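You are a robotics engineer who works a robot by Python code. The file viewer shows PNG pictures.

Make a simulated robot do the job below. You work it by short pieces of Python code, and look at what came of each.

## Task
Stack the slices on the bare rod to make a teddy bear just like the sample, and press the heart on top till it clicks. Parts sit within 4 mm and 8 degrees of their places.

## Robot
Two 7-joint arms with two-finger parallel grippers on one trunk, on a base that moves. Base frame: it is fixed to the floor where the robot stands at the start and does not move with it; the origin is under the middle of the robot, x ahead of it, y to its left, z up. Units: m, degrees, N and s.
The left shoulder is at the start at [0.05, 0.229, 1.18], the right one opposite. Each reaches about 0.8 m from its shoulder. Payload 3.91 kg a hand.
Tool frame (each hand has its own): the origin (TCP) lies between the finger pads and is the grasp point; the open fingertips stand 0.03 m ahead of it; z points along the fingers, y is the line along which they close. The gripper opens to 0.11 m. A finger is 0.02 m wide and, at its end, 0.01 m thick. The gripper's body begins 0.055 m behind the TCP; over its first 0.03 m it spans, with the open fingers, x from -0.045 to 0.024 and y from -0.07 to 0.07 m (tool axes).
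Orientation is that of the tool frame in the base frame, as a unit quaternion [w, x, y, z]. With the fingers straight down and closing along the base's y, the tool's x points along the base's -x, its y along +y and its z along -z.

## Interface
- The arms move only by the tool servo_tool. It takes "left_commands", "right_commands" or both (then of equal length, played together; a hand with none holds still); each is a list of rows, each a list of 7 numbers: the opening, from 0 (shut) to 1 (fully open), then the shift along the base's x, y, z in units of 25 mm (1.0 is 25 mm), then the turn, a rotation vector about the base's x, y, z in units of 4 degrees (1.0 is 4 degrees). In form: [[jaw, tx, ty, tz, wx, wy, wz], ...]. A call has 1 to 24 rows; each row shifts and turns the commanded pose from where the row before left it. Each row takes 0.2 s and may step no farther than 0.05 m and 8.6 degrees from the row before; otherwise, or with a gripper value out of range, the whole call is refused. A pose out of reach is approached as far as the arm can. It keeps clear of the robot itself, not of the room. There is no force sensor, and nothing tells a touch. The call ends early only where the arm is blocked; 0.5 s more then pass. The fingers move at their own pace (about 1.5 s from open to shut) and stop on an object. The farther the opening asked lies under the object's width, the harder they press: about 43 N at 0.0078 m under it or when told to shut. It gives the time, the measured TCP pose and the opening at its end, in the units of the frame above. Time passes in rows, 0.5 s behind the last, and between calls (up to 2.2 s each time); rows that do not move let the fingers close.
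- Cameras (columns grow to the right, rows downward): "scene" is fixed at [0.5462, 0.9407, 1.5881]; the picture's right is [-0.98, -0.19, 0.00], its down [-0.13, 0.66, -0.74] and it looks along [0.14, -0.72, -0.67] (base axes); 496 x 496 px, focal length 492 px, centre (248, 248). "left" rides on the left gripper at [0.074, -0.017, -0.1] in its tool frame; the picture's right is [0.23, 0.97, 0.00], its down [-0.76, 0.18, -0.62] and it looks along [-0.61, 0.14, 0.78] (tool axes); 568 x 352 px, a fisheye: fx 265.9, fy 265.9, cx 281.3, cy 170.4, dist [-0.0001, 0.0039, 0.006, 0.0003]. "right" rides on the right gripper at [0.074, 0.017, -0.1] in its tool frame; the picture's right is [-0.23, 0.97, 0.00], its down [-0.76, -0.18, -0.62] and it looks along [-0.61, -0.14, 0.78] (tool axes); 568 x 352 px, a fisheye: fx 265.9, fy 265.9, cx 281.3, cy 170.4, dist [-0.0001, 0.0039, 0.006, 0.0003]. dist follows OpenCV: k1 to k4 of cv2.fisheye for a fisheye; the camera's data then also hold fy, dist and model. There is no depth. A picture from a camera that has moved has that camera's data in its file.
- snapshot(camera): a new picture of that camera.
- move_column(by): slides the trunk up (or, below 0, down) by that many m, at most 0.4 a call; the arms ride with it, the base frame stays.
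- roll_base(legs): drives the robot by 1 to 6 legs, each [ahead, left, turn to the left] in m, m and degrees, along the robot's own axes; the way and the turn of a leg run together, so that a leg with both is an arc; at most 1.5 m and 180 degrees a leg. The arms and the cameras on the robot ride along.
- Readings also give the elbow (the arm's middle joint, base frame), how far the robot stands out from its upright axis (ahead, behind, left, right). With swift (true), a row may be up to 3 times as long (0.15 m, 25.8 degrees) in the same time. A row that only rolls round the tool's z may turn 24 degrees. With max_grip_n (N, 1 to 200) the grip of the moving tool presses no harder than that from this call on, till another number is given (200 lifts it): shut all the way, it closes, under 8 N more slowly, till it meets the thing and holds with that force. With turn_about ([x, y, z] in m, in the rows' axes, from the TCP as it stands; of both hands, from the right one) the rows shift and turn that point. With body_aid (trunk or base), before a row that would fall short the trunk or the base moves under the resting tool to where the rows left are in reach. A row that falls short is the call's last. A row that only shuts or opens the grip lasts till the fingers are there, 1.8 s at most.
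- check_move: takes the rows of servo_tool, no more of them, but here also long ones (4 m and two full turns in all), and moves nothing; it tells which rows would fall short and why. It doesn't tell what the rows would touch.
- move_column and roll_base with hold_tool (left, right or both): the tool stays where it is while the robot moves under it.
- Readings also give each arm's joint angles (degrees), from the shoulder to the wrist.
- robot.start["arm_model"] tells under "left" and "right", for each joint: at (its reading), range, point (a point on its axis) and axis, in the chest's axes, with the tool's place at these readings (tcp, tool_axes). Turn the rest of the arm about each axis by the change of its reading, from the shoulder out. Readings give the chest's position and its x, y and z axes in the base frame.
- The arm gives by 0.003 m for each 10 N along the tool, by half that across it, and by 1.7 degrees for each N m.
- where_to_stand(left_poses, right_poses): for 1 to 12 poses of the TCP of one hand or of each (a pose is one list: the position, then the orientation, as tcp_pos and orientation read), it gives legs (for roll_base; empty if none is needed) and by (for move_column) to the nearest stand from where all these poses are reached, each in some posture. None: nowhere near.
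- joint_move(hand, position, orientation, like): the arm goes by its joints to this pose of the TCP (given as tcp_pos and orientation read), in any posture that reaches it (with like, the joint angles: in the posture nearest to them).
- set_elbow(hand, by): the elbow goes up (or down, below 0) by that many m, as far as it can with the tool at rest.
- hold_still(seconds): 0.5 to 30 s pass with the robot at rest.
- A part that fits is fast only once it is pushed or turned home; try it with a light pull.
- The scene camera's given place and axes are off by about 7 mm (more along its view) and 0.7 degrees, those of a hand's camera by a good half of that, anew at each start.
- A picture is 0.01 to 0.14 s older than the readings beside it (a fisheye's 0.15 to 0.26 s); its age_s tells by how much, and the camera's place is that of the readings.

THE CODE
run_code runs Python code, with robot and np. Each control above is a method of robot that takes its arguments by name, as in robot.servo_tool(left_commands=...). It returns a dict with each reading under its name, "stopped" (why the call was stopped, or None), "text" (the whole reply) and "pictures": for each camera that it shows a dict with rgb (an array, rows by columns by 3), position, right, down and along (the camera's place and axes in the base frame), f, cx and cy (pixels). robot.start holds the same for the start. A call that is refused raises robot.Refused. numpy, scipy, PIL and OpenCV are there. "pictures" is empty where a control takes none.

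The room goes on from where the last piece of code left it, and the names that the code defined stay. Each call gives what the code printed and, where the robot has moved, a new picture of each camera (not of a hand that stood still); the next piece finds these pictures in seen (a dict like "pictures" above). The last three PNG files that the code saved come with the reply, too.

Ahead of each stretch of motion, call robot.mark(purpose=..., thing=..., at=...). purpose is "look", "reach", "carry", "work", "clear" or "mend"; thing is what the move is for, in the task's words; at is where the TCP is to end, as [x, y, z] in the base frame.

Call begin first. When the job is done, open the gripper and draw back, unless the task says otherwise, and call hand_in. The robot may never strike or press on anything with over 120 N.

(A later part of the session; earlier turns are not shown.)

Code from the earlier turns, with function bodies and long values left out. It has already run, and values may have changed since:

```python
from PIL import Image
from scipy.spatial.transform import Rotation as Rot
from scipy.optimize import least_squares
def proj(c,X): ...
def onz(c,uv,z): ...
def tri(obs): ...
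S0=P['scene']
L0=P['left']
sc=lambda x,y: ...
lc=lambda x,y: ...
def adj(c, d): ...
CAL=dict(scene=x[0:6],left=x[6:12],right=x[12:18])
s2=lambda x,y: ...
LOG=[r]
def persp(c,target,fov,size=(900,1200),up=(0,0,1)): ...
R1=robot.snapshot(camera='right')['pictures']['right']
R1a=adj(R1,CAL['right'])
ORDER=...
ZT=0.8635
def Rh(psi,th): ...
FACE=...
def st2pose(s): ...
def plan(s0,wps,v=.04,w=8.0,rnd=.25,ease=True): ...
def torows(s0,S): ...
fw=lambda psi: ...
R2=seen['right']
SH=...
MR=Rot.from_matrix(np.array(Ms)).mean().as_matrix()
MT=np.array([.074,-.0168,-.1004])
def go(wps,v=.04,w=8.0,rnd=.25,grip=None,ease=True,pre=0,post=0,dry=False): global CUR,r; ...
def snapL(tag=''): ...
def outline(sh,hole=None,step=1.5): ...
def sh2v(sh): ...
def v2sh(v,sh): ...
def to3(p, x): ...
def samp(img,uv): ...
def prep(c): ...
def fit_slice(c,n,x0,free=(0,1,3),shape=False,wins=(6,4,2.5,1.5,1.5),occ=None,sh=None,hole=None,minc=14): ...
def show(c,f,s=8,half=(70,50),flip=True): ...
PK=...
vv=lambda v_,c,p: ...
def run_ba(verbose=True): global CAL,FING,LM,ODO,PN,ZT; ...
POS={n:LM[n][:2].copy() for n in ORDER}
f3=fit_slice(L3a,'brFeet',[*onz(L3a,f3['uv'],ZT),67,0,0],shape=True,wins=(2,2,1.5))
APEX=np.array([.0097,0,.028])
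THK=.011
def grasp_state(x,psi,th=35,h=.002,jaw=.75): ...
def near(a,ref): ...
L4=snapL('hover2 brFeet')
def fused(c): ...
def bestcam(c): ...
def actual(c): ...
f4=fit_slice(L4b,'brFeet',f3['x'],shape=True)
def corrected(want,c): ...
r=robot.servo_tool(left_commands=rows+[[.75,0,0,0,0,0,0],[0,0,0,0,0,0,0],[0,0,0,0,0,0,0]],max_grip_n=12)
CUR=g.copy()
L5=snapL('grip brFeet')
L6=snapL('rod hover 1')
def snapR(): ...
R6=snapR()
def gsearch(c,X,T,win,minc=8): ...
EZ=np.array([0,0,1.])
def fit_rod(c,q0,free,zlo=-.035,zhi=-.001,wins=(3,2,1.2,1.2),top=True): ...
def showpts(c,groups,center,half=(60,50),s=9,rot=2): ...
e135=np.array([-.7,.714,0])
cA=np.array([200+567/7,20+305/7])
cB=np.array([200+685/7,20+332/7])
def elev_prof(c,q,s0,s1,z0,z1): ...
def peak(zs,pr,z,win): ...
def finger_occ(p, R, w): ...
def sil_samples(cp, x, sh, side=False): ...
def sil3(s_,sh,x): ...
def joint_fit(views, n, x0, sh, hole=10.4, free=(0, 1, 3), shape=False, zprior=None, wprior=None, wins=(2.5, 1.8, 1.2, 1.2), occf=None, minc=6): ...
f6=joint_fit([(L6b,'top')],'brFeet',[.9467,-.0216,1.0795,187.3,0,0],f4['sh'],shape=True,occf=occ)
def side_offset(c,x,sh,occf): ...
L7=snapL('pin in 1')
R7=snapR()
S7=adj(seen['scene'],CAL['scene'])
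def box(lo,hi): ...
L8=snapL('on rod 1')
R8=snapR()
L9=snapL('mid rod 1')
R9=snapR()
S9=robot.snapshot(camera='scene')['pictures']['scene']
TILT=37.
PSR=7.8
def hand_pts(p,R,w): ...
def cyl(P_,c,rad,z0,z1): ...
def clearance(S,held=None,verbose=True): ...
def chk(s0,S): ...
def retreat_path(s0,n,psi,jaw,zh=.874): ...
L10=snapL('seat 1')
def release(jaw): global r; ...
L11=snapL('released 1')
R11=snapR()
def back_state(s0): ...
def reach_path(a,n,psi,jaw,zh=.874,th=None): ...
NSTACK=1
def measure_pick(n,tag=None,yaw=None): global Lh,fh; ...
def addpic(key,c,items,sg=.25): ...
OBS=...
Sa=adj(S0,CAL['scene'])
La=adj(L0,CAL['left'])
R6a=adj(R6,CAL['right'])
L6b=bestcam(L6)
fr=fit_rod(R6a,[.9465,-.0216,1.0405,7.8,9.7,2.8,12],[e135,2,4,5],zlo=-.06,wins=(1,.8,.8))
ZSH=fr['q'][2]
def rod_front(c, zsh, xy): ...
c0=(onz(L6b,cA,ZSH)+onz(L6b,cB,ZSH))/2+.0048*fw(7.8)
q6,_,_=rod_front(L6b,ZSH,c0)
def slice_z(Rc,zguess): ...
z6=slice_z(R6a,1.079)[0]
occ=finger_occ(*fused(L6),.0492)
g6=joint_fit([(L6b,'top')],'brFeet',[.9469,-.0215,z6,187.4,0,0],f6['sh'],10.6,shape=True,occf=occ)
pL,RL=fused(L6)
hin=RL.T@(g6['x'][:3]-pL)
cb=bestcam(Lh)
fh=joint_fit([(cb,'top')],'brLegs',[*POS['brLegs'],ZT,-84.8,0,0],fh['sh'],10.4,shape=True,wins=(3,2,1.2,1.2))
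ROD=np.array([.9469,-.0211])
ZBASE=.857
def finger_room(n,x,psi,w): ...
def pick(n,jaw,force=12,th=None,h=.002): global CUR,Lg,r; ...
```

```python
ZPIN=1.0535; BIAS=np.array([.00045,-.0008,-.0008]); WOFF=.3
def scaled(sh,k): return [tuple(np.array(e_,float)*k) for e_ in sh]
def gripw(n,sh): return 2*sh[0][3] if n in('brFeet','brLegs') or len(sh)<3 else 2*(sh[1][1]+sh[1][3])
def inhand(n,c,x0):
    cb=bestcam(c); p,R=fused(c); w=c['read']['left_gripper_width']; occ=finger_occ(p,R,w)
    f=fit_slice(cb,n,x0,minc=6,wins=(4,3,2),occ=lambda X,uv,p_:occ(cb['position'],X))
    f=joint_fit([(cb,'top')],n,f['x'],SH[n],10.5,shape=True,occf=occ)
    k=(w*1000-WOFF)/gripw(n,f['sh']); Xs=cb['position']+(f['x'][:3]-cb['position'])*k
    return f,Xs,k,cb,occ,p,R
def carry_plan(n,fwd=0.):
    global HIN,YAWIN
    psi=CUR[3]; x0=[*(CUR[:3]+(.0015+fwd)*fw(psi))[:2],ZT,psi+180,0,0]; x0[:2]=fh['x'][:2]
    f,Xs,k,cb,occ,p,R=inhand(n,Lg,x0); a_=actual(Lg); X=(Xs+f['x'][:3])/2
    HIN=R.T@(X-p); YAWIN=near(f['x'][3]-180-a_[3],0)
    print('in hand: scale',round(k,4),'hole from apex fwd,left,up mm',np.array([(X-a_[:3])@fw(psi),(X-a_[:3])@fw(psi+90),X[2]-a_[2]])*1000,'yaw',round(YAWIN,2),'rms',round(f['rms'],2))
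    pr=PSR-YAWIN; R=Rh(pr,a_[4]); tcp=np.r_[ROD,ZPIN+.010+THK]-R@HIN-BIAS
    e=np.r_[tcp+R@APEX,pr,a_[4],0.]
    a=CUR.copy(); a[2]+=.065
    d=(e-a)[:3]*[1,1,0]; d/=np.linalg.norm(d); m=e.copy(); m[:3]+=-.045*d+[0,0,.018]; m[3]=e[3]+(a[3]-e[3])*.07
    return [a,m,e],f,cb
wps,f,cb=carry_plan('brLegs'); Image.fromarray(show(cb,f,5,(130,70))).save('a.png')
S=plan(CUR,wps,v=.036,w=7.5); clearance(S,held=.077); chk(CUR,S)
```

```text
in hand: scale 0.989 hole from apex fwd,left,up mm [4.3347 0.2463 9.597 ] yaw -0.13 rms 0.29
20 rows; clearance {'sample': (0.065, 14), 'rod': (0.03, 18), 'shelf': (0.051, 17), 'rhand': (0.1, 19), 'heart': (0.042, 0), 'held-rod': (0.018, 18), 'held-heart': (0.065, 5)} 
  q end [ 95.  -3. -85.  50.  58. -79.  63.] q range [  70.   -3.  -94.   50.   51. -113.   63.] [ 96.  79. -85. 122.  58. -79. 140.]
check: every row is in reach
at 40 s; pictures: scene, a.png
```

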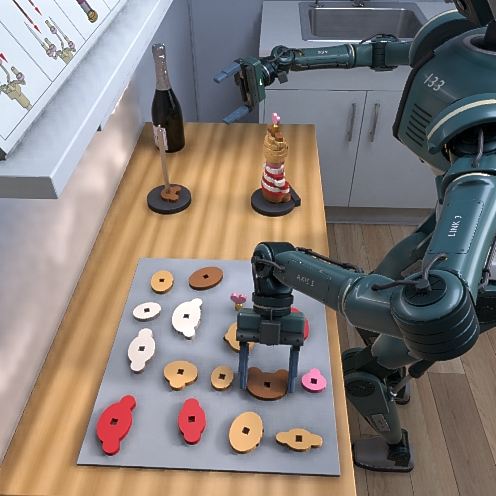

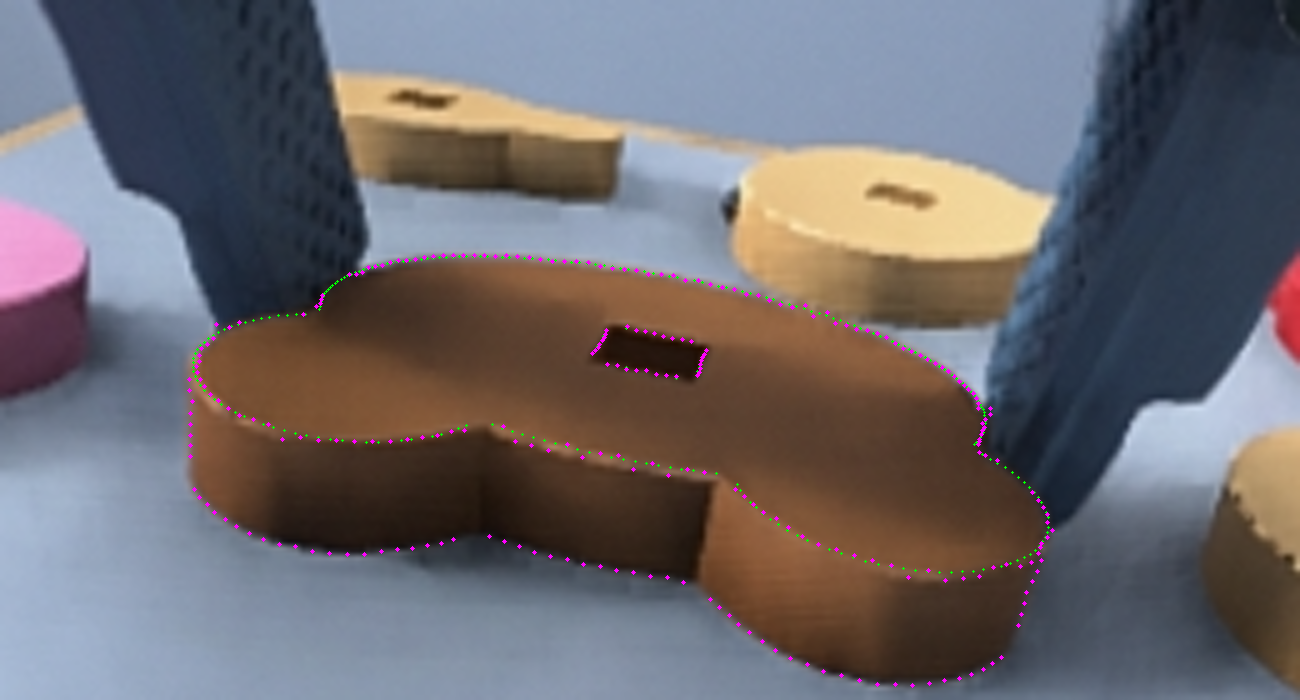

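```python
def rod_lateral(c,zlo=-.03,zhi=-.004):
    q=np.array([*ROD,ZSH,PSR,10.,2.7,12]); R=Rot.from_euler('z',PSR,degrees=True).as_matrix(); lat=R[:,1]
    def pts(q):
        o=q[:3];h=q[4]/2000; cs=np.array([[-1,1,0],[1,-1,0]])*h@R.T+o; zz=np.arange(zlo,zhi,.001)
        return np.vstack([cs[0]+zz[:,None]*EZ,cs[1]+zz[:,None]*EZ])
    for win in(3.5,2,1.2):
        X=pts(q); ok,e,nn=gsearch(c,X,np.tile(EZ,(len(X),1)),win)
        un=lambda a:q+np.r_[a[0]/1000*lat,0,a[1],0,0]
        s_=least_squares(lambda a:((proj(c,pts(un(a)))-e)*nn).sum(1)[ok],np.zeros(2),loss='cauchy',f_scale=.4); q=un(s_.x)
    return (q[:2]-ROD)@lat[:2],q[4],e[ok]
for c in(L6,L7,L8): print('ref',c['tag'],rod_lateral(bestcam(c),-.05,-.03)[:2],(fused(c)[0]+fused(c)[1]@hin-np.r_[ROD,0])@fw(PSR+90))
def measure_rod(n,zl=(-.03,-.006)):
    global Lr,Rr_,ERR,ZTOP,fm
    Lr=snapL('over rod '+n); Rr_=snapR(); Ra_=adj(Rr_,CAL['right']); p,R=fused(Lr); X0=p+R@HIN
    zt,thk=slice_z(Ra_,X0[2]); rq=fit_rod(Ra_,fr['q'],[e135],zlo=-.016,zhi=-.002,top=False,wins=(1.5,1))['q']
    fm,Xs,k,cb,occ,p,R=inhand(n,Lr,[X0[0],X0[1],X0[2],PSR+180,0,0])
    f_,l_=fw(PSR),fw(PSR+90); O=np.r_[ROD,0]; d=fm['x'][:3]-cb['position']; Xz=cb['position']+d*(zt-cb['position'][2])/d[2]
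    rl,side,er=rod_lateral(cb,*zl); sh=scaled(fm['sh'],k)
    a_=(Xz-O)@f_; c_=(Xs-O)@f_; p_=(X0-O)@f_; Xm=(Xz+Xs)/2; lat=(Xm-O)@l_-rl
    xs=np.r_[rq[:2]+lat*l_[:2],zt,fm['x'][3],0,0]; so,lv=side_offset(Ra_,xs,sh,occ)
    b_=np.mean([s_[2] for s_ in so])/1000/(lv@f_) if so else np.nan
    g=joint_fit([(cb,'top')],n,fm['x'],fm['sh'],fm['hole'],shape=True,occf=occ,free=(0,1,3,4,5),wins=(1.2,1.2))
    print('depth mm: by height %.2f, by size %.2f, as carried %.2f, side view %.2f'%(a_*1e3,c_*1e3,p_*1e3,b_*1e3),so,'| lateral %.2f (rod seen %.2f, side %.2f)'%(lat*1e3,rl*1e3,side),'| yaw %.2f'%(fm['x'][3]-180-PSR),'pitch,roll',np.round(g['x'][4:],1))
    print('top z: side %.4f size %.4f carried %.4f thk %.4f'%(zt,Xs[2],X0[2],thk),'rod moved in side view mm',(rq-fr['q'])[:2]@e135[:2]*1e3,'rms',round(fm['rms'],2),'hole',round(fm['hole']*k,2))
    ERR=dict(a=a_,b=b_,c=c_,p=p_,lat=lat,yaw=fm['x'][3]-180-PSR); ZTOP=zt
    po,_,_=outline(fm['sh'],fm['hole'],1.)
    A_=showpts(cb,[(proj(cb,to3(po,fm['x'])),(0,255,0),1),(fm['e'],(255,0,255),1),(er,(255,0,0),1)],(283,100),(120,70),5)
    B_=persp(Ra_,[*ROD,1.055],12,(1200,420))['rgb']; Image.fromarray(np.vstack([A_,B_])).save('a.png')
def carry(n,label,wps):
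    robot.mark(purpose='carry',thing=label+' onto the rod',at=[float(v) for v in st2pose(np.r_[wps[-1][:2],ZBASE+THK*NSTACK+.003,wps[-1][3:]])[0]])
    go(wps,v=.036,w=7.5,post=1); measure_rod(n)
carry('brLegs','second slice (brown with legs)',wps)
```

```text
ref rod hover 1 (np.float64(-2.9108862024407987e-05), np.float64(10.094690994363733)) -0.00027059702242394993
ref pin in 1 (np.float64(-0.00012319330280834604), np.float64(9.981440303969544)) -0.0004657604306133677
ref on rod 1 (np.float64(0.0006026231213192103), np.float64(9.73953989433304)) 0.0007425444401810329
over rod brLegs cmd [ 0.9422 -0.0212  1.0657  7.9292 37.187   0.    ] 
  cam [ 1.38  0.15 -1.59  0.05 -0.05  0.18] tcp [ 0.09 -0.11 -1.37  0.16 -0.    0.3 ] fk [ 0.47 -0.26 -1.41  0.13 -0.09  0.28] 
  w 0.0691 q [96.9, -3.5, -90.2, 50.0, 62.5, -76.9, 64.4] chest z 1.1844 t 44.1
depth mm: by height -1.15, by size -0.72, as carried 0.42, side view nan [] | lateral 1.93 (rod seen -1.39, side 9.92) | yaw -0.25 pitch,roll [-0.2 -0.3]
top z: side 1.0744 size 1.0742 carried 1.0738 thk 0.0130 rod moved in side view mm 0.8540834847410876 rms 0.26 hole 10.46
at 44 s; pictures: scene, left, a.png
```

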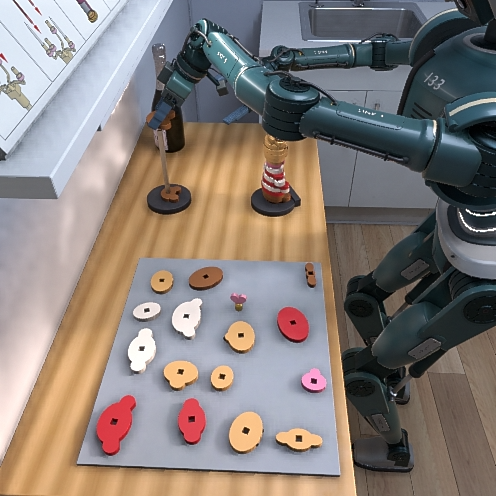

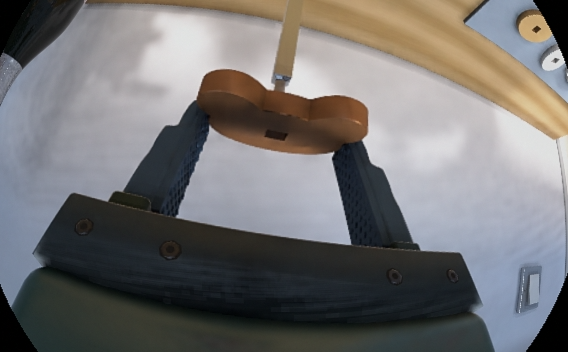

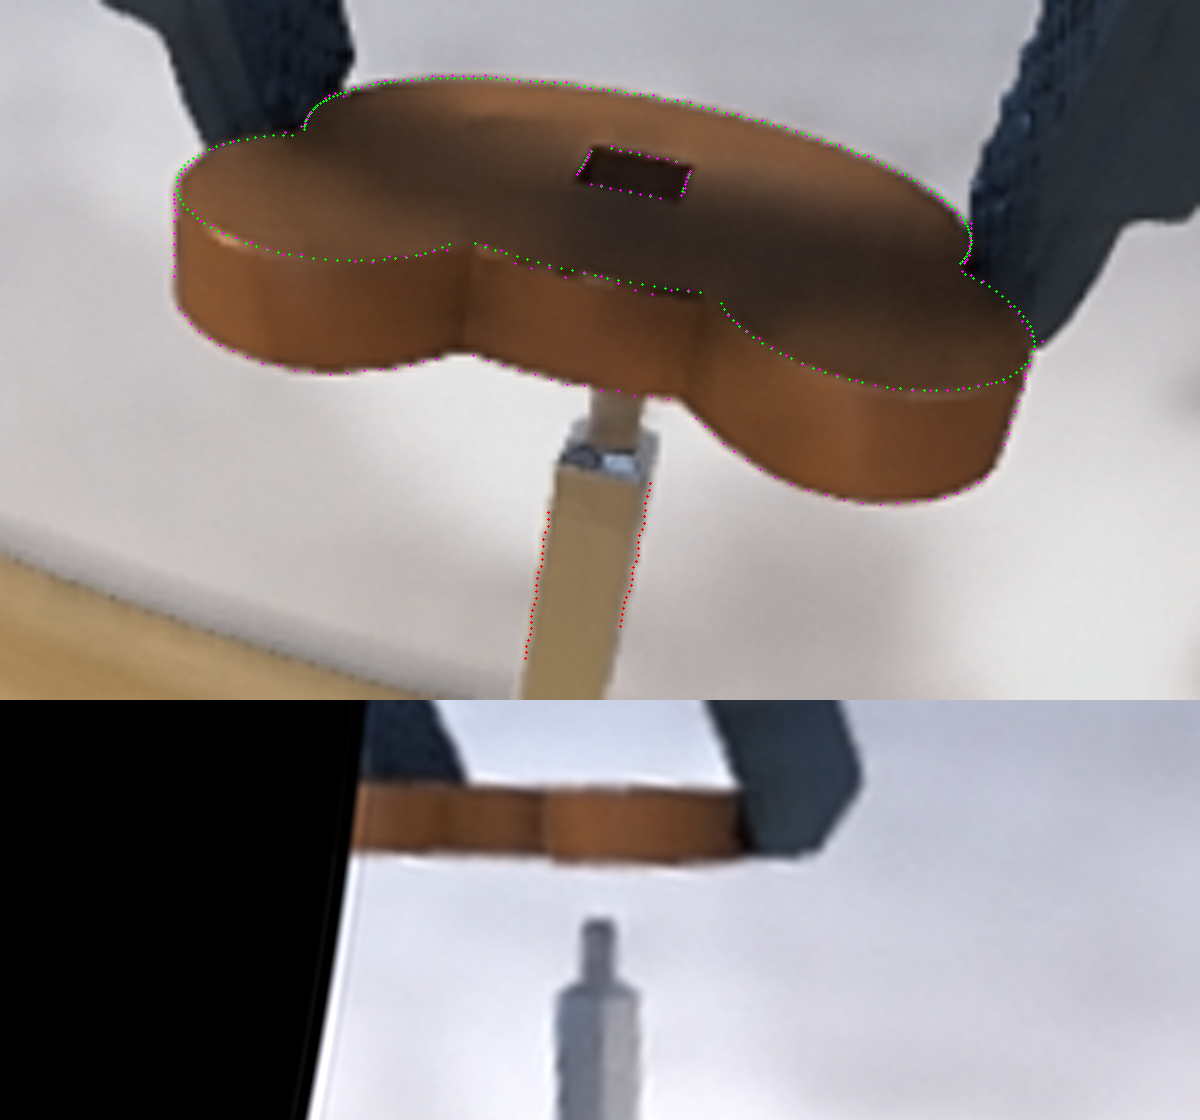

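```python
def fit_disc(c,xy,rad=.0525,z=None,wins=(3,2,1.2),free_r=False,h=.012):
    z=ZBASE if z is None else z; q=np.array([xy[0],xy[1],rad])
    for win in wins:
        t=np.linspace(0,2*np.pi,160,endpoint=False); d=np.c_[np.cos(t),np.sin(t),0*t]; v=(c['position']-np.r_[q[:2],0])*[1,1,0]; v/=np.linalg.norm(v); fc=d@v
        k=(fc<.1)|(fc>.3); zz=np.where(fc<.1,z,z-h)[k]; d=d[k]; pts=lambda q:np.r_[q[:2],0]+d*q[2]+zz[:,None]*EZ
        ok,e,nn=gsearch(c,pts(q),np.cross(EZ,d),win,25)
        un=lambda a:q+np.r_[a[:2],a[2] if free_r else 0]/1000
        s_=least_squares(lambda a:np.r_[((proj(c,pts(un(a)))-e)*nn).sum(1)[ok],a[2]*.01],np.zeros(3),loss='cauchy',f_scale=.3); q=un(s_.x)
    return q,int(ok.sum()),round(np.median(np.abs(s_.fun))*1.48,2)
q,_,_=fit_disc(R6a,ROD,free_r=True,wins=(4,3,2,1.2)); RD=q[2]; print(q)
for nm,c in(('R2',R2),('R6',R6),('R8',R8),('R9',R9),('R11',R11),('now',Rr_)):
    ca=adj(c,CAL['right']); print(nm,fit_disc(ca,q[:2],RD),c['position'],c['along'])
Sn=robot.snapshot(camera='scene')['pictures']['scene']
for nm,c in(('S0',S0),('S7',S7),('S9',S9),('now',Sn)):
    ca=dict(Sa); ca.pop('sp',None); ca['rgb']=c['rgb']; print(nm,fit_disc(ca,q[:2],RD,wins=(2,1.5,1.2)))
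for c in (L9,L10,L11): print(c['tag'],fit_disc(bestcam(c),q[:2],RD,wins=(6,4,2,1.2)))
```

```text
[ 0.9432 -0.0252  0.056 ]
R2 (array([ 0.9432, -0.0249,  0.056 ]), 143, np.float64(0.33)) [ 0.7105 -0.2506  1.0808] [ 0.9193  0.2557 -0.2992]
R6 (array([ 0.9432, -0.0252,  0.056 ]), 143, np.float64(0.35)) [ 0.7105 -0.2507  1.0808] [ 0.9193  0.2557 -0.2992]
R8 (array([ 0.9431, -0.025 ,  0.056 ]), 143, np.float64(0.43)) [ 0.7105 -0.2507  1.0807] [ 0.9193  0.2556 -0.2993]
R9 (array([ 0.9433, -0.025 ,  0.056 ]), 143, np.float64(0.36)) [ 0.7107 -0.2506  1.0808] [ 0.9192  0.2556 -0.2994]
R11 (array([ 0.9415, -0.0256,  0.056 ]), 114, np.float64(0.32)) [ 0.7105 -0.2507  1.0808] [ 0.9192  0.2557 -0.2993]
now (array([ 0.9418, -0.0254,  0.056 ]), 144, np.float64(0.38)) [ 0.7106 -0.2507  1.0808] [ 0.9193  0.2555 -0.2992]
S0 (array([ 0.9452, -0.0171,  0.056 ]), 146, np.float64(0.28))
S7 (array([ 0.9452, -0.0171,  0.056 ]), 146, np.float64(0.28))
S9 (array([ 0.9451, -0.017 ,  0.056 ]), 145, np.float64(0.28))
now (array([ 0.9435, -0.0176,  0.056 ]), 146, np.float64(0.2))
mid rod 1 (array([ 0.9425, -0.0222,  0.056 ]), 66, np.float64(0.41))
seat 1 (array([ 0.9427, -0.0243,  0.056 ]), 79, np.float64(0.5))
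released 1 (array([ 0.9436, -0.0228,  0.056 ]), 110, np.float64(0.85))
at 44 s; pictures: none, as the robot has not moved
```

```python
ROD0=ROD.copy(); DR0=fit_disc(R6a,q[:2],RD)[0][:2]; 
def scam(c): ca=dict(Sa); ca.pop('sp',None); ca['rgb']=c['rgb']; return ca
DS0=fit_disc(scam(S0),q[:2],RD,wins=(2,1.5,1.2))[0][:2]
def track_stand(Rc=None,Sc=None):
    global ROD
    Rc=snapR() if Rc is None else Rc; Sc=robot.snapshot(camera='scene')['pictures']['scene'] if Sc is None else Sc
    a=fit_disc(adj(Rc,CAL['right']),DR0+ROD-ROD0,RD); b=fit_disc(scam(Sc),DS0+ROD-ROD0,RD,wins=(2,1.5,1.2))
    da,db=a[0][:2]-DR0,b[0][:2]-DS0; ROD=ROD0+(da+db)/2; print('stand moved mm: side',da*1e3,a[1],'scene',db*1e3,b[1],'ROD',ROD)
track_stand(Rr_,Sn)
def shoulder_depth(cb,rl):
    f_,l_=fw(PSR),fw(PSR+90); zs=np.arange(-.008,.006,.0001); ss=np.linspace(-.003,.003,13)
    X=np.r_[ROD,ZSH]-.0048*f_+(rl+ss)[None,:,None]*l_+zs[:,None,None]*EZ
    pr=samp(prep(cb),proj(cb,X)); y=(pr[...,0]-pr[...,2]).mean(1); base=np.median(y[:30]); k=np.argmax(y<base*.5)
    dz=np.interp(base*.5,[y[k],y[k-1]],[zs[k],zs[k-1]]); Xs=np.r_[ROD,ZSH]-.0048*f_+rl*l_+dz*EZ
    return (onz(cb,proj(cb,Xs),ZSH)+.0048*f_-np.r_[ROD,ZSH])@f_,base
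RODn=ROD.copy(); ROD=ROD0.copy(); print('ref L6',shoulder_depth(L6b,0),'hole',(g6['x'][:3]-np.r_[ROD,0])@fw(PSR)); ROD=RODn
cb=bestcam(Lr); rl=rod_lateral(cb,-.03,-.006)[0]; print(rl,shoulder_depth(cb,rl))
```

```text
stand moved mm: side [-1.3733 -0.1868] 144 scene [-1.6481 -0.5026] 146 ROD [ 0.9454 -0.0214]
ref L6 (np.float64(-0.0007307409511250847), np.float64(63.10845216667805)) hole 0.0016478714914490624
-0.0014070671277067086 (np.float64(0.00037685638926880736), np.float64(52.42450294888265))
at 44 s; pictures: none, as the robot has not moved
```

```python
def finger_side(Ra_,c,dz=0.):
    p,R=fused(c); w=c['read']['left_gripper_width']; p=p+dz*EZ
    v=(np.r_[ROD,0]-Ra_['position'])*[1,1,0]; v/=np.linalg.norm(v); lv=np.cross(EZ,v); out=[]
    for x_,y_,zz in((.0097,-w/2,np.linspace(-.02,.012,16)),(-.0097,-w/2-.01,np.linspace(.007,.02,8))):
        X=p+np.c_[np.full(len(zz),x_),np.full(len(zz),y_),zz]@R.T; ok,e,nn=gsearch(Ra_,X,np.tile(R[:,2],(len(zz),1)),3.)
        j=((proj(Ra_,X+.001*lv)-proj(Ra_,X))*nn).sum(1); out.append(np.median((((e-proj(Ra_,X))*nn).sum(1)/j)[ok]))
    return np.array(out),lv
for c,Rc,z in((L6,R6,None),(L7,R7,None),(L8,R8,None),(Lr,Rr_,None)):
    print(c['tag'],finger_side(adj(Rc,CAL['right']),c)[0])
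```

```text
rod hover 1 [-1.9686 -1.1802]
pin in 1 [-1.691  -0.7846]
on rod 1 [-1.9618 -1.1557]
over rod brLegs [-0.3936  0.5783]
at 44 s; pictures: none, as the robot has not moved
```

```python
FREF=np.array([-1.87,-1.04])
def thread(dfw,dlat,dyaw,depth=.008):
    global Lt,Rt_,ZOFF
    ZOFF=CUR[2]-(ZTOP-THK)   # commanded apex z minus the slice's underside
    t1=CUR.copy(); t1[:3]-=dfw*fw(PSR)+dlat*fw(PSR+90); t1[3]-=dyaw; t1[2]-=.004
    t2=t1.copy(); t2[2]=ZSH+.005+ZOFF; t3=t1.copy(); t3[2]=ZSH-depth+ZOFF
    S=np.vstack([plan(CUR,[t1,t2],v=.006,ease=False),plan(t2,[t3],v=.004,ease=False)]); run(S,post=1); check_on()
def run(S,post=0,extra=[]):
    global CUR,r
    rows=torows(CUR,S); rows+=[[rows[-1][0],0,0,0,0,0,0]]*post+extra
    r=robot.servo_tool(left_commands=rows); LOG.append(r)
    if r['stopped']: print('STOPPED',r['text']); raise RuntimeError('stopped')
    CUR=S[-1].copy()
def check_on():
    global Lt,Rt_
    Lt=snapL('on rod'); Rt_=snapR(); Ra_=adj(Rt_,CAL['right']); cb=bestcam(Lt); p,R=fused(Lt); p0,R0_=fused(Lr)
    hin_=R0_.T@(fm['x'][:3]-p0); X=p+R@hin_; occ=finger_occ(p,R,r['left_gripper_width'])
    f=joint_fit([(cb,'top')],'',[*X,fm['x'][3]+CUR[3]-Lr['cmd'][3],0,0],fm['sh'],fm['hole'],occf=occ,free=(0,1,3,4,5),wins=(1.5,1.2))
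    rl=rod_lateral(cb,-.055,-.035)[0]
    q0=fit_rod(adj(Rr_,CAL['right']),fr['q'],[e135],zlo=-.06,zhi=-.025,top=False,wins=(4,2,1))['q']; q1=fit_rod(Ra_,q0,[e135],zlo=-.06,zhi=-.025,top=False,wins=(2,1))['q']
    print('slip in hand px',f['uv']-proj(cb,X),'pitch,roll',np.round(f['x'][4:],1),'| hole-rod lateral %.2f'%(((X-np.r_[ROD,0])@fw(PSR+90)-rl)*1e3),'| rod pushed in side view %.2f'%((q1-q0)[:2]@e135[:2]*1e3),'rod seen %.2f'%(rl*1e3),'finger',finger_side(Ra_,Lt)[0]-FREF)
    A_=showpts(cb,[],(283,115),(120,70),5); B_=persp(Ra_,[*ROD,1.04],12,(1200,420))['rgb']; Image.fromarray(np.vstack([A_,B_])).save('a.png')
thread(-.0001,.0019,-.25)
```

```text
on rod cmd [ 0.9425 -0.023   1.0348  8.1792 37.187   0.    ] 
  cam [ 1.44 -0.93  0.26  0.07  0.03  0.21] tcp [-0.6  -0.73 -0.39  0.02  0.14  0.26] fk [ 0.2  -0.51  0.11  0.08  0.09  0.17] 
  w 0.0691 q [95.5, -3.6, -93.6, 50.5, 62.8, -74.1, 66.9] chest z 1.1812 t 46.3
slip in hand px [0.0148 0.1105] pitch,roll [-0.6 -0.1] | hole-rod lateral -0.34 | rod pushed in side view -0.37 rod seen -1.38 finger [0.9357 1.036 ]
at 46 s; pictures: scene, left, a.png
```

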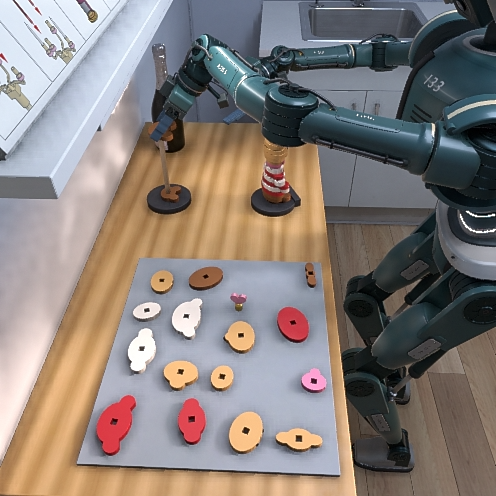

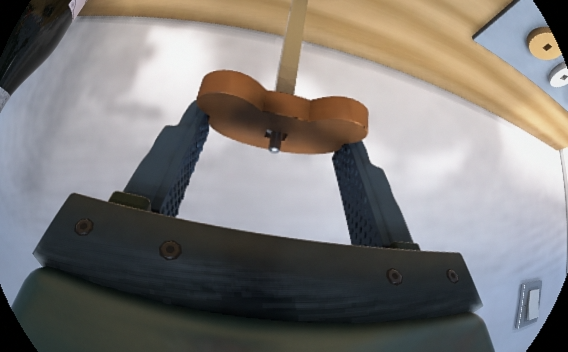

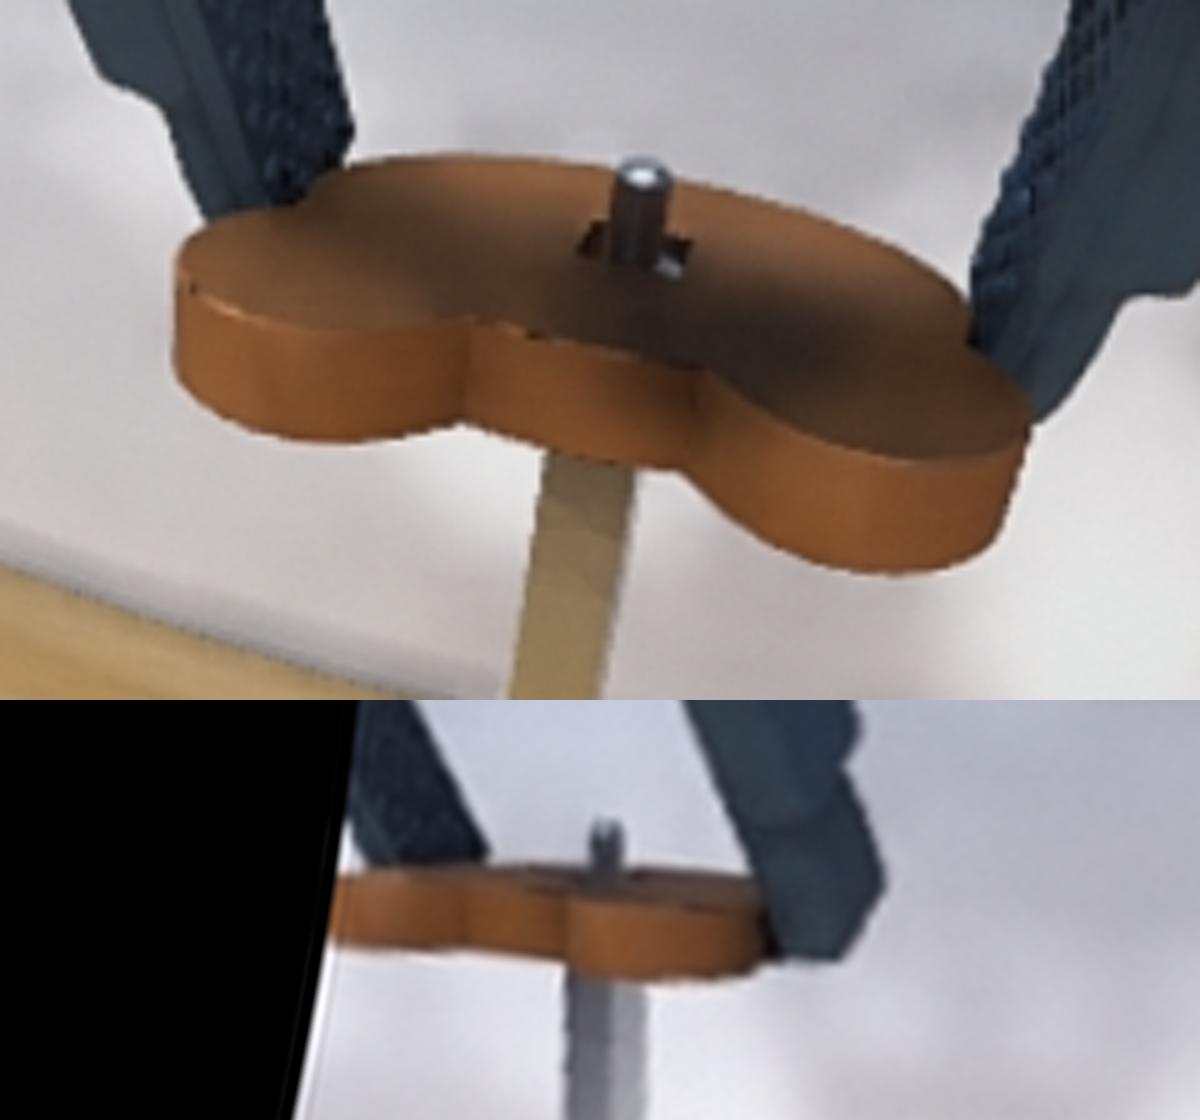

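```python
ZSEAT=.8555
def lower(dlat=0.,dfw=0.,gap=.0012,v=.016):
    global Ls
    t=CUR.copy(); t[2]=ZSEAT+THK*NSTACK+ZOFF+gap; t[:3]+=dlat*fw(PSR+90)+dfw*fw(PSR)
    go([t],v=v); Ls=snapL('seat')
def letgo(label,jaw):
    global Lo,NSTACK
    robot.mark(purpose='clear',thing=label+', now in place',at=[float(v) for v in st2pose(back_state(CUR))[0]])
    release(jaw); Lo=snapL('released'); NSTACK+=1
    cb=bestcam(Lo); p,R=fused(Lo); p0,R0_=fused(Lr); X=p+R@(R0_.T@(fm['x'][:3]-p0))
    f=fit_slice(cb,'',[*X,fm['x'][3],0,0],sh=fm['sh'],hole=fm['hole'],free=(0,1,2,3),wins=(5,3,2),minc=6,occ=lambda X_,uv,p_:np.abs(p_[:,1])<9)
    print('settled by mm',(f['x'][:3]-X)*1e3,'px',f['uv']-proj(cb,X),'yaw',round(f['x'][3],1))
    Image.fromarray(np.vstack([showpts(Ls,[],(283,110),(120,55),4),showpts(Lo,[],(283,110),(120,55),4)])).save('b.png')
def next_plan(n,psi,jaw,th=None):
    a=back_state(CUR); wps=[a]+reach_path(a,n,psi,jaw,th=th); S=plan(CUR,wps,v=.036,w=7.5); cl=clearance(S); t=chk(CUR,S)
    return wps,('every row is in reach' in t) and min(v_[0] for k_,v_ in cl.items() if k_!='ikfail')>.004
def reach(n,label,wps):
    g=wps[-1].copy(); g[2]=ZT-THK+.002
    robot.mark(purpose='reach',thing=label,at=[float(v) for v in st2pose(g)[0]])
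    go(wps,v=.036,w=7.5,post=1); track_stand(); return measure_pick(n,yaw=wps[-1][3]+180)
lower(.0006,.0007); letgo('second slice',.84)
wps,ok=next_plan('brEll',-47.6,.86); print(ok)
if ok: reach('brEll','third slice (brown oval)',wps)
```

```text
seat cmd [ 0.9432 -0.0223  0.87    8.1792 37.187   0.    ] 
  cam [ 1.27 -0.74  0.56 -0.17  0.09  0.02] tcp [-0.6  -0.74  0.91 -0.05  0.12  0.04] fk [ 0.09 -1.37 -0.06 -0.11  0.11  0.13] 
  w 0.0691 q [79.3, -7.0, -100.1, 42.5, 52.6, -60.4, 72.6] chest z 1.1808 t 49.1
released cmd [ 0.9432 -0.0223  0.87    8.1792 37.187   0.84  ] 
  cam [ 2.23  0.79 -0.52 -0.16  0.15  0.02] tcp [-0.2   0.96  0.31 -0.05  0.12  0.04] fk [ 1.1  -0.1   0.   -0.13  0.1   0.05] 
  w 0.0921 q [79.3, -6.8, -100.0, 42.6, 52.6, -60.3, 72.5] chest z 1.1807 t 49.9
settled by mm [-1.6069 -2.1318 -1.2202] px [-2.6739 -4.2707] yaw 187.8
13 rows; clearance {'sample': (0.026, 1), 'rod': (0.019, 0), 'shelf': (0.191, 4), 'rhand': (0.083, 0), 'heart': (0.035, 12)} 
  q end [  85.   65. -108.  104.   90.  -33.  -12.] q range [  81.   -4. -108.   50.   52.  -68.  -12.] [ 91.  66. -99. 107.  91. -33.  79.]
check: every row is in reach
True
stand moved mm: side [-0.578  -1.9115] 117 scene [-0.7005 -1.8688] 132 ROD [ 0.9463 -0.023 ]
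hover brEll cmd [  0.7778   0.2424   0.874  -47.6     37.       0.86  ] 
  cam [ 0.85 -0.65  1.35  0.05 -0.07 -0.14] tcp [ 1.27 -0.42  0.38 -0.03 -0.15 -0.05] fk [ 0.01 -1.35  0.06  0.   -0.11 -0.12] 
  w 0.0941 q [84.1, 64.4, -106.6, 103.4, 89.7, -32.9, -11.8] chest z 1.1838 t 53.0
brEll x [  0.7798   0.2418   0.8588 133.8929] vs map mm [0.9951 0.5237] shape [26.5844 37.9301] hole 10.47 rms 0.31 266
at 53 s; pictures: scene, left, b.png, a.png
```

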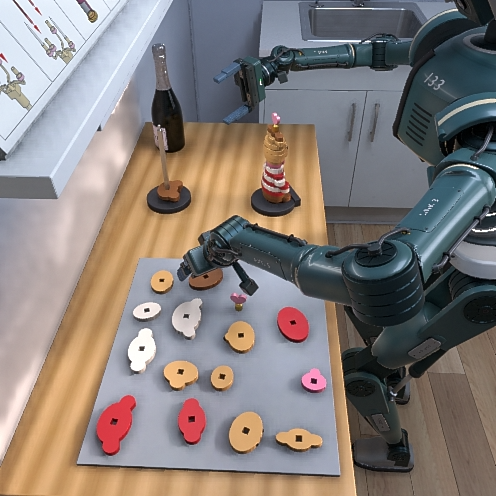

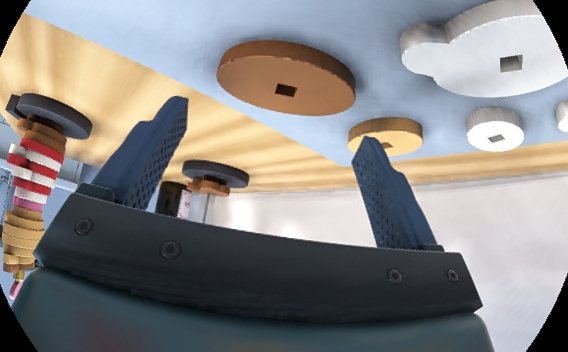

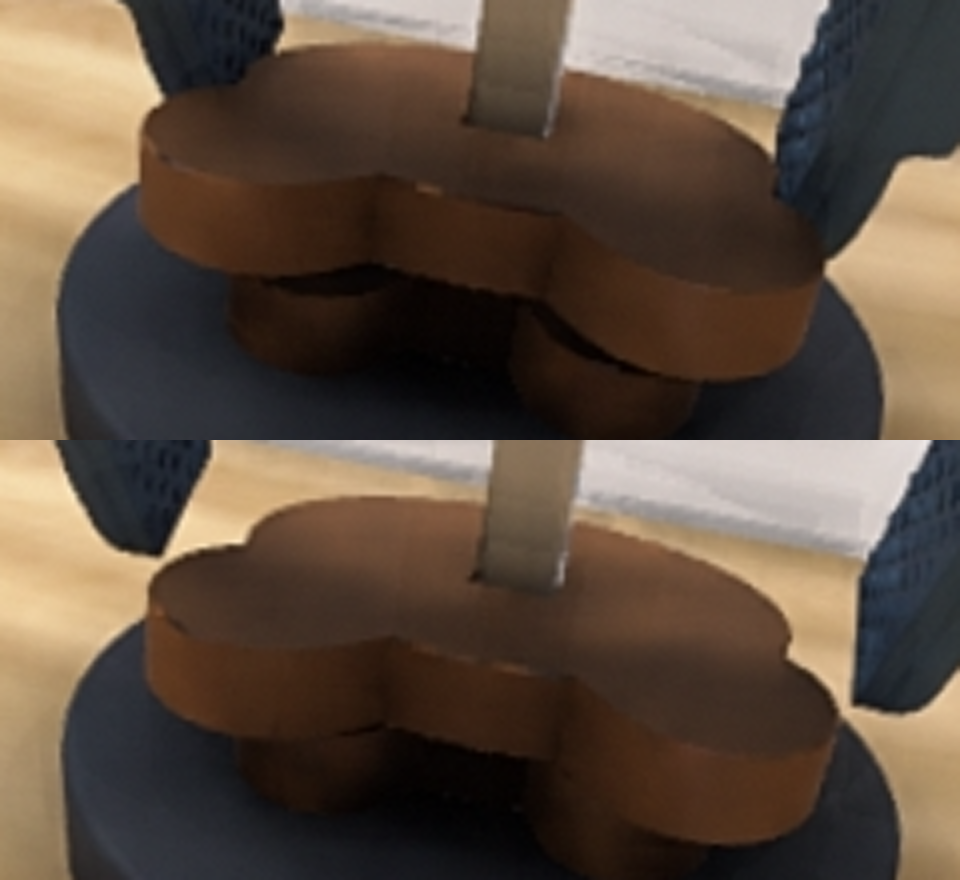

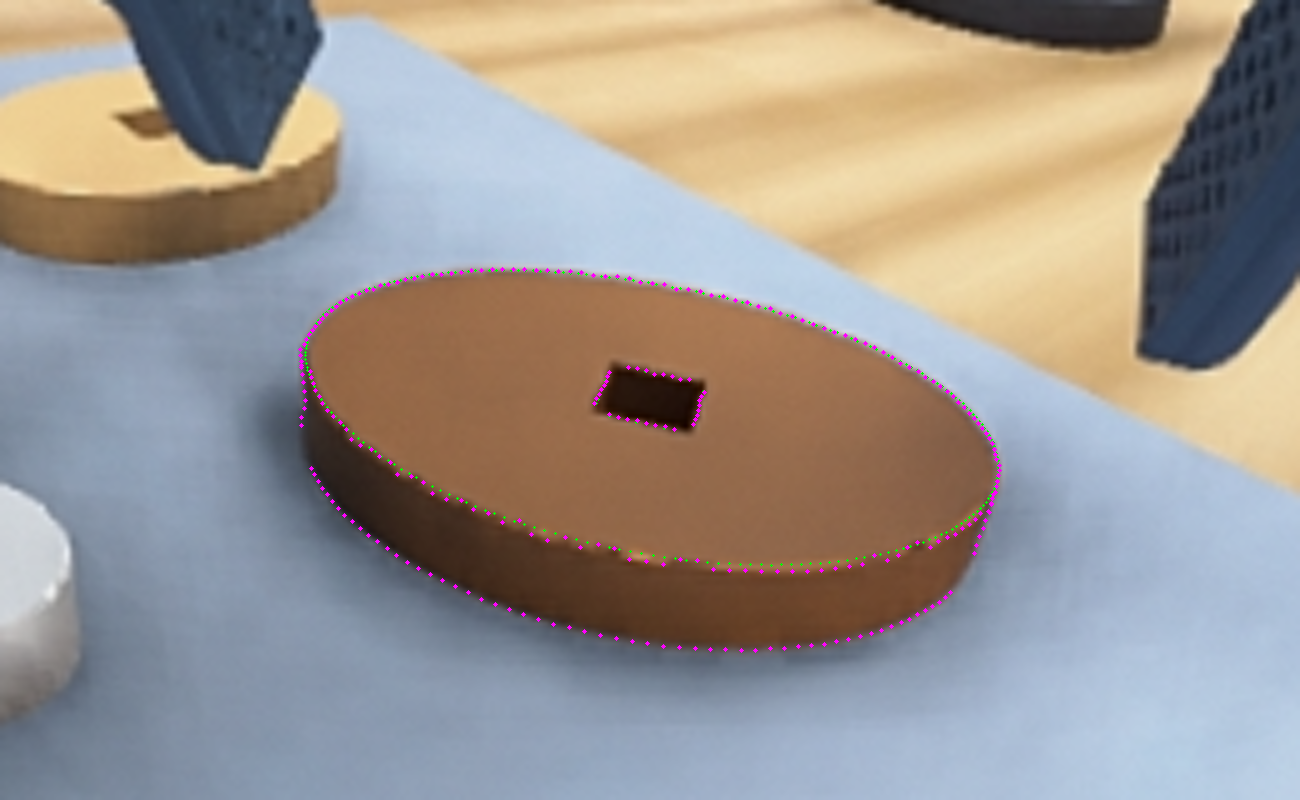

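```python
def measure_rod(n,zl=(-.03,-.006)):
    global Lr,Rr_,ERR,ZTOP,fm
    Lr=snapL('over rod '+n); Rr_=snapR(); Ra_=adj(Rr_,CAL['right']); p,R=fused(Lr); X0=p+R@HIN
    zt,thk=slice_z(Ra_,X0[2]); q0=fr['q'].copy(); q0[:2]+=ROD-ROD0; rq=fit_rod(Ra_,q0,[e135],zlo=-.016,zhi=-.002,top=False,wins=(1.5,1))['q']
    fm,Xs,k,cb,occ,p,R=inhand(n,Lr,[X0[0],X0[1],X0[2],PSR+180,0,0])
    f_,l_=fw(PSR),fw(PSR+90); O=np.r_[ROD,0]; d=fm['x'][:3]-cb['position']; Xz=cb['position']+d*(zt-cb['position'][2])/d[2]
    rl,side,er=rod_lateral(cb,*zl)
    a_=(Xz-O)@f_; c_=(Xs-O)@f_; Xm=(Xz+Xs)/2; lat=(Xm-O)@l_-rl
    fs,lv=finger_side(Ra_,Lr,zt-Xs[2]); dl=(fs-FREF).mean()/1000-(rq-q0)[:3]@lv; dfw=(dl-(.00015-rl)*(lv@l_))/(lv@f_)
    sd,base=shoulder_depth(cb,rl); d_=a_-sd-.00085
    g=joint_fit([(cb,'top')],n,fm['x'],fm['sh'],fm['hole'],shape=True,occf=occ,free=(0,1,3,4,5),wins=(1.2,1.2))
    est=np.median([a_,c_,c_+dfw,d_]) 
    print('depth mm: by height %.2f, by size %.2f, size+side %.2f, shoulder %.2f -> %.2f'%(a_*1e3,c_*1e3,(c_+dfw)*1e3,d_*1e3,est*1e3),'| lateral %.2f (rod seen %.2f, side %.2f)'%(lat*1e3,rl*1e3,side),'| yaw %.2f'%(fm['x'][3]-180-PSR),'pitch,roll',np.round(g['x'][4:],1))
    print('top z: side %.4f size %.4f carried %.4f thk %.4f'%(zt,Xs[2],X0[2],thk),'rod off its tracked place in side view %.2f'%((rq-q0)[:2]@e135[:2]*1e3),'finger',fs-FREF,'rms',round(fm['rms'],2),'hole',round(fm['hole']*k,2))
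    ERR=dict(fw=est,lat=lat,yaw=fm['x'][3]-180-PSR,all=np.array([a_,c_,c_+dfw,d_])); ZTOP=zt
    po,_,_=outline(fm['sh'],fm['hole'],1.)
    A_=showpts(cb,[(proj(cb,to3(po,fm['x'])),(0,255,0),1),(fm['e'],(255,0,255),1),(er,(255,0,0),1)],(283,100),(120,70),5)
    B_=persp(Ra_,[*ROD,1.055],12,(1200,420))['rgb']; Image.fromarray(np.vstack([A_,B_])).save('a.png')
def pick_and_carry(n,label,jaw,fwd=0.):
    wg=pick(n,jaw); print('grip width',wg,'fitted',gripw(n,SH[n]))
    wps,f,cb=carry_plan(n); Image.fromarray(show(cb,f,5,(130,70))).save('b.png')
    S=plan(CUR,wps,v=.036,w=7.5); cl=clearance(S,held=wg); t=chk(CUR,S)
    ok=abs(wg*1000-gripw(n,SH[n]))<2.5 and 'every row is in reach' in t and min(v_[0] for k_,v_ in cl.items() if k_!='ikfail')>.004 and f['rms']<.6
    if ok: carry(n,label,wps)
    else: print('NOT CARRIED')
    return wps
wps=pick_and_carry('brEll','third slice (brown oval)',.86)
```

```text
room {'brEll': 9.4, 'tanA': 11.5}
grip brEll cmd [  0.7781   0.2438   0.8492 -46.1204  37.1038   0.    ] 
  cam [ 1.17 -1.08  0.68 -0.17 -0.1  -0.06] tcp [-1.87  0.15  0.82 -0.21 -0.17 -0.05] fk [-2.06 -0.13 -0.56 -0.24 -0.21 -0.09] 
  w 0.075 q [84.4, 63.1, -111.0, 102.2, 87.7, -28.6, -9.4] chest z 1.1795 t 55.9
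grip width 0.075 fitted 75.86020825520579
in hand: scale 0.9819 hole from apex fwd,left,up mm [2.2724 0.1066 9.8621] yaw -0.03 rms 0.31
13 rows; clearance {'sample': (0.086, 10), 'rod': (0.029, 11), 'shelf': (0.05, 11), 'rhand': (0.1, 12), 'heart': (0.03, 0), 'held-rod': (0.018, 11), 'held-heart': (0.053, 0)} 
  q end [ 102.   -5. -101.   48.   74.  -72.   65.] q range [  87.   -5. -110.   48.   69.  -72.   -9.] [ 105.   65. -100.  108.   89.  -31.   67.]
check: every row is in reach
over rod brEll cmd [ 0.9436 -0.0226  1.0654  7.8265 36.9493  0.    ] 
  cam [-0.52 -0.67  2.05 -0.31 -0.02 -0.04] tcp [-1.3  -1.1   0.15 -0.22 -0.04 -0.  ] fk [-2.8  -1.34  1.08 -0.34 -0.08  0.02] 
  w 0.075 q [100.7, -4.1, -97.9, 49.4, 70.7, -73.1, 65.2] chest z 1.1851 t 59.1
depth mm: by height 1.05, by size -3.31, size+side -1.83, shoulder -0.57 -> -1.20 | lateral 0.02 (rod seen 0.27, side 9.77) | yaw 0.06 pitch,roll [ 0.5 -0.2]
top z: side 1.0753 size 1.0771 carried 1.0766 thk 0.0121 rod off its tracked place in side view -0.12 finger [-1.1283 -1.0641] rms 0.36 hole 10.33
at 59 s; pictures: scene, left, b.png, a.png
```

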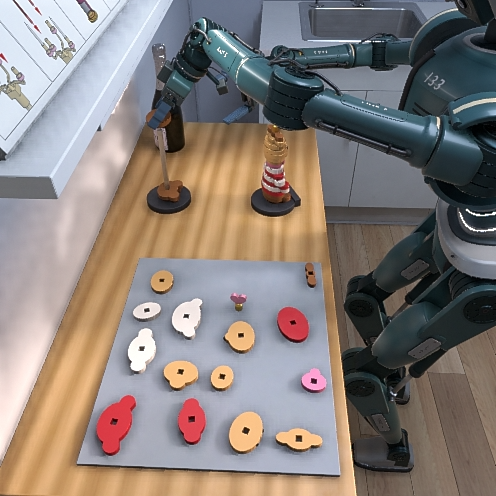

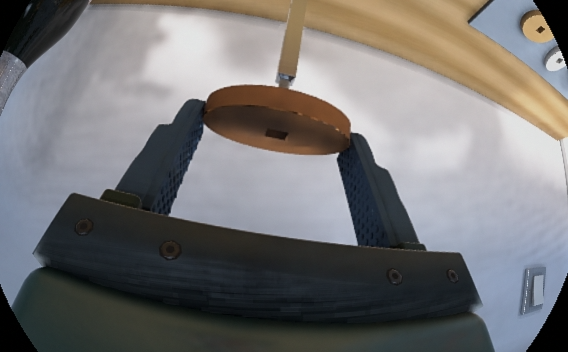

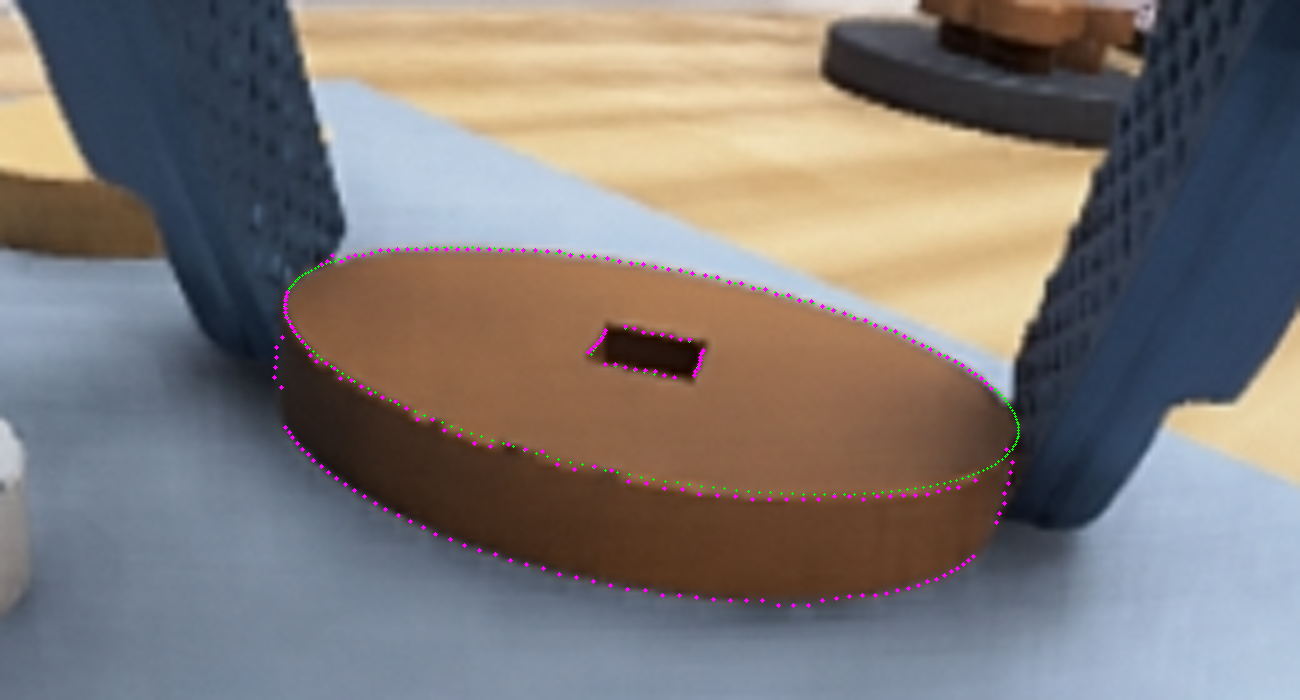

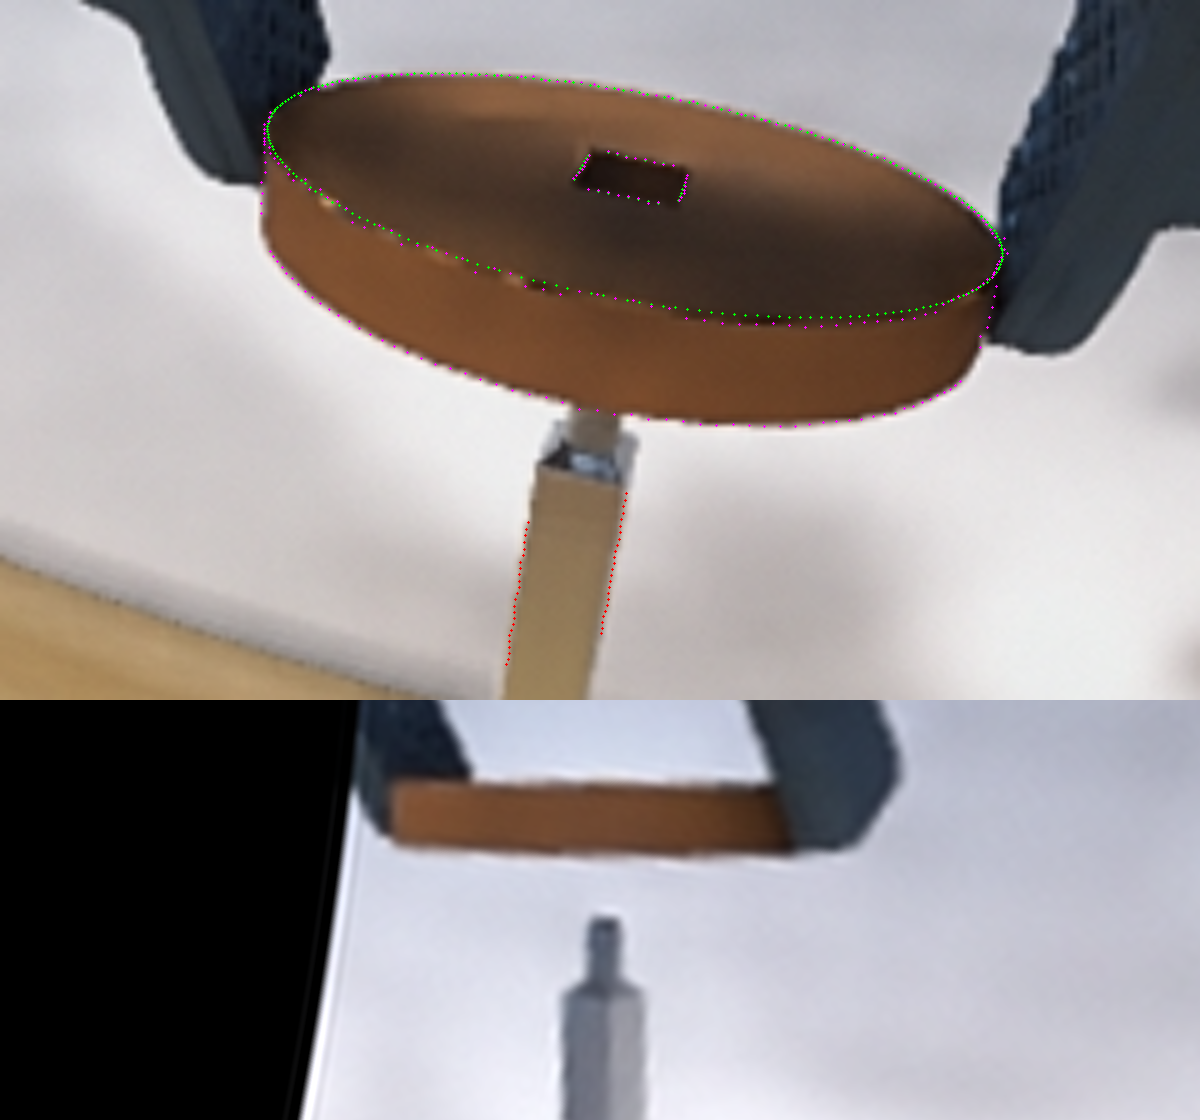

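```python
measure_rod('brEll')
Ra_=adj(Rr_,CAL['right']); q0=fr['q'].copy(); q0[:2]+=ROD-ROD0; rq=fit_rod(Ra_,q0,[e135],zlo=-.016,zhi=-.002,top=False,wins=(1.5,1))['q']
occ=finger_occ(*fused(Lr),.075)
for sh in ([(0,0,26.8,37.5)],[(0,0,26.5,37.9)]):
    so,lv=side_offset(Ra_,np.r_[rq[:2],ZTOP,187.8,0,0],sh,lambda cp,X:(X-np.r_[ROD,0])@e135<0); print(so,so[0][2]/(lv@fw(PSR)))
print(fm['sh'],fm['x'])
```

```text
over rod brEll cmd [ 0.9436 -0.0226  1.0654  7.8265 36.9493  0.    ] 
  cam [-0.52 -0.67  2.05 -0.31 -0.02 -0.04] tcp [-1.3  -1.1   0.15 -0.22 -0.04 -0.  ] fk [-2.8  -1.34  1.08 -0.34 -0.08  0.02] 
  w 0.075 q [100.7, -4.1, -97.9, 49.4, 70.7, -73.1, 65.2] chest z 1.1851 t 59.1
depth mm: by height 1.04, by size -3.38, size+side -1.90, shoulder -0.54 -> -1.22 | lateral 0.02 (rod seen 0.27, side 9.76) | yaw 0.19 pitch,roll [ 0.4 -0.1]
top z: side 1.0753 size 1.0771 carried 1.0766 thk 0.0121 rod off its tracked place in side view -0.13 finger [-1.1354 -1.0673] rms 0.34 hole 10.35
[(1, 8, 1.25)] -2.125457156713752
[(1, 8, 1.09)] -1.853398640654392
[(0, 0, np.float64(26.170024536247066), np.float64(37.76284007689439))] [  0.9442  -0.0231   1.0766 187.9921   0.       0.    ]
at 59 s; pictures: a.png
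```

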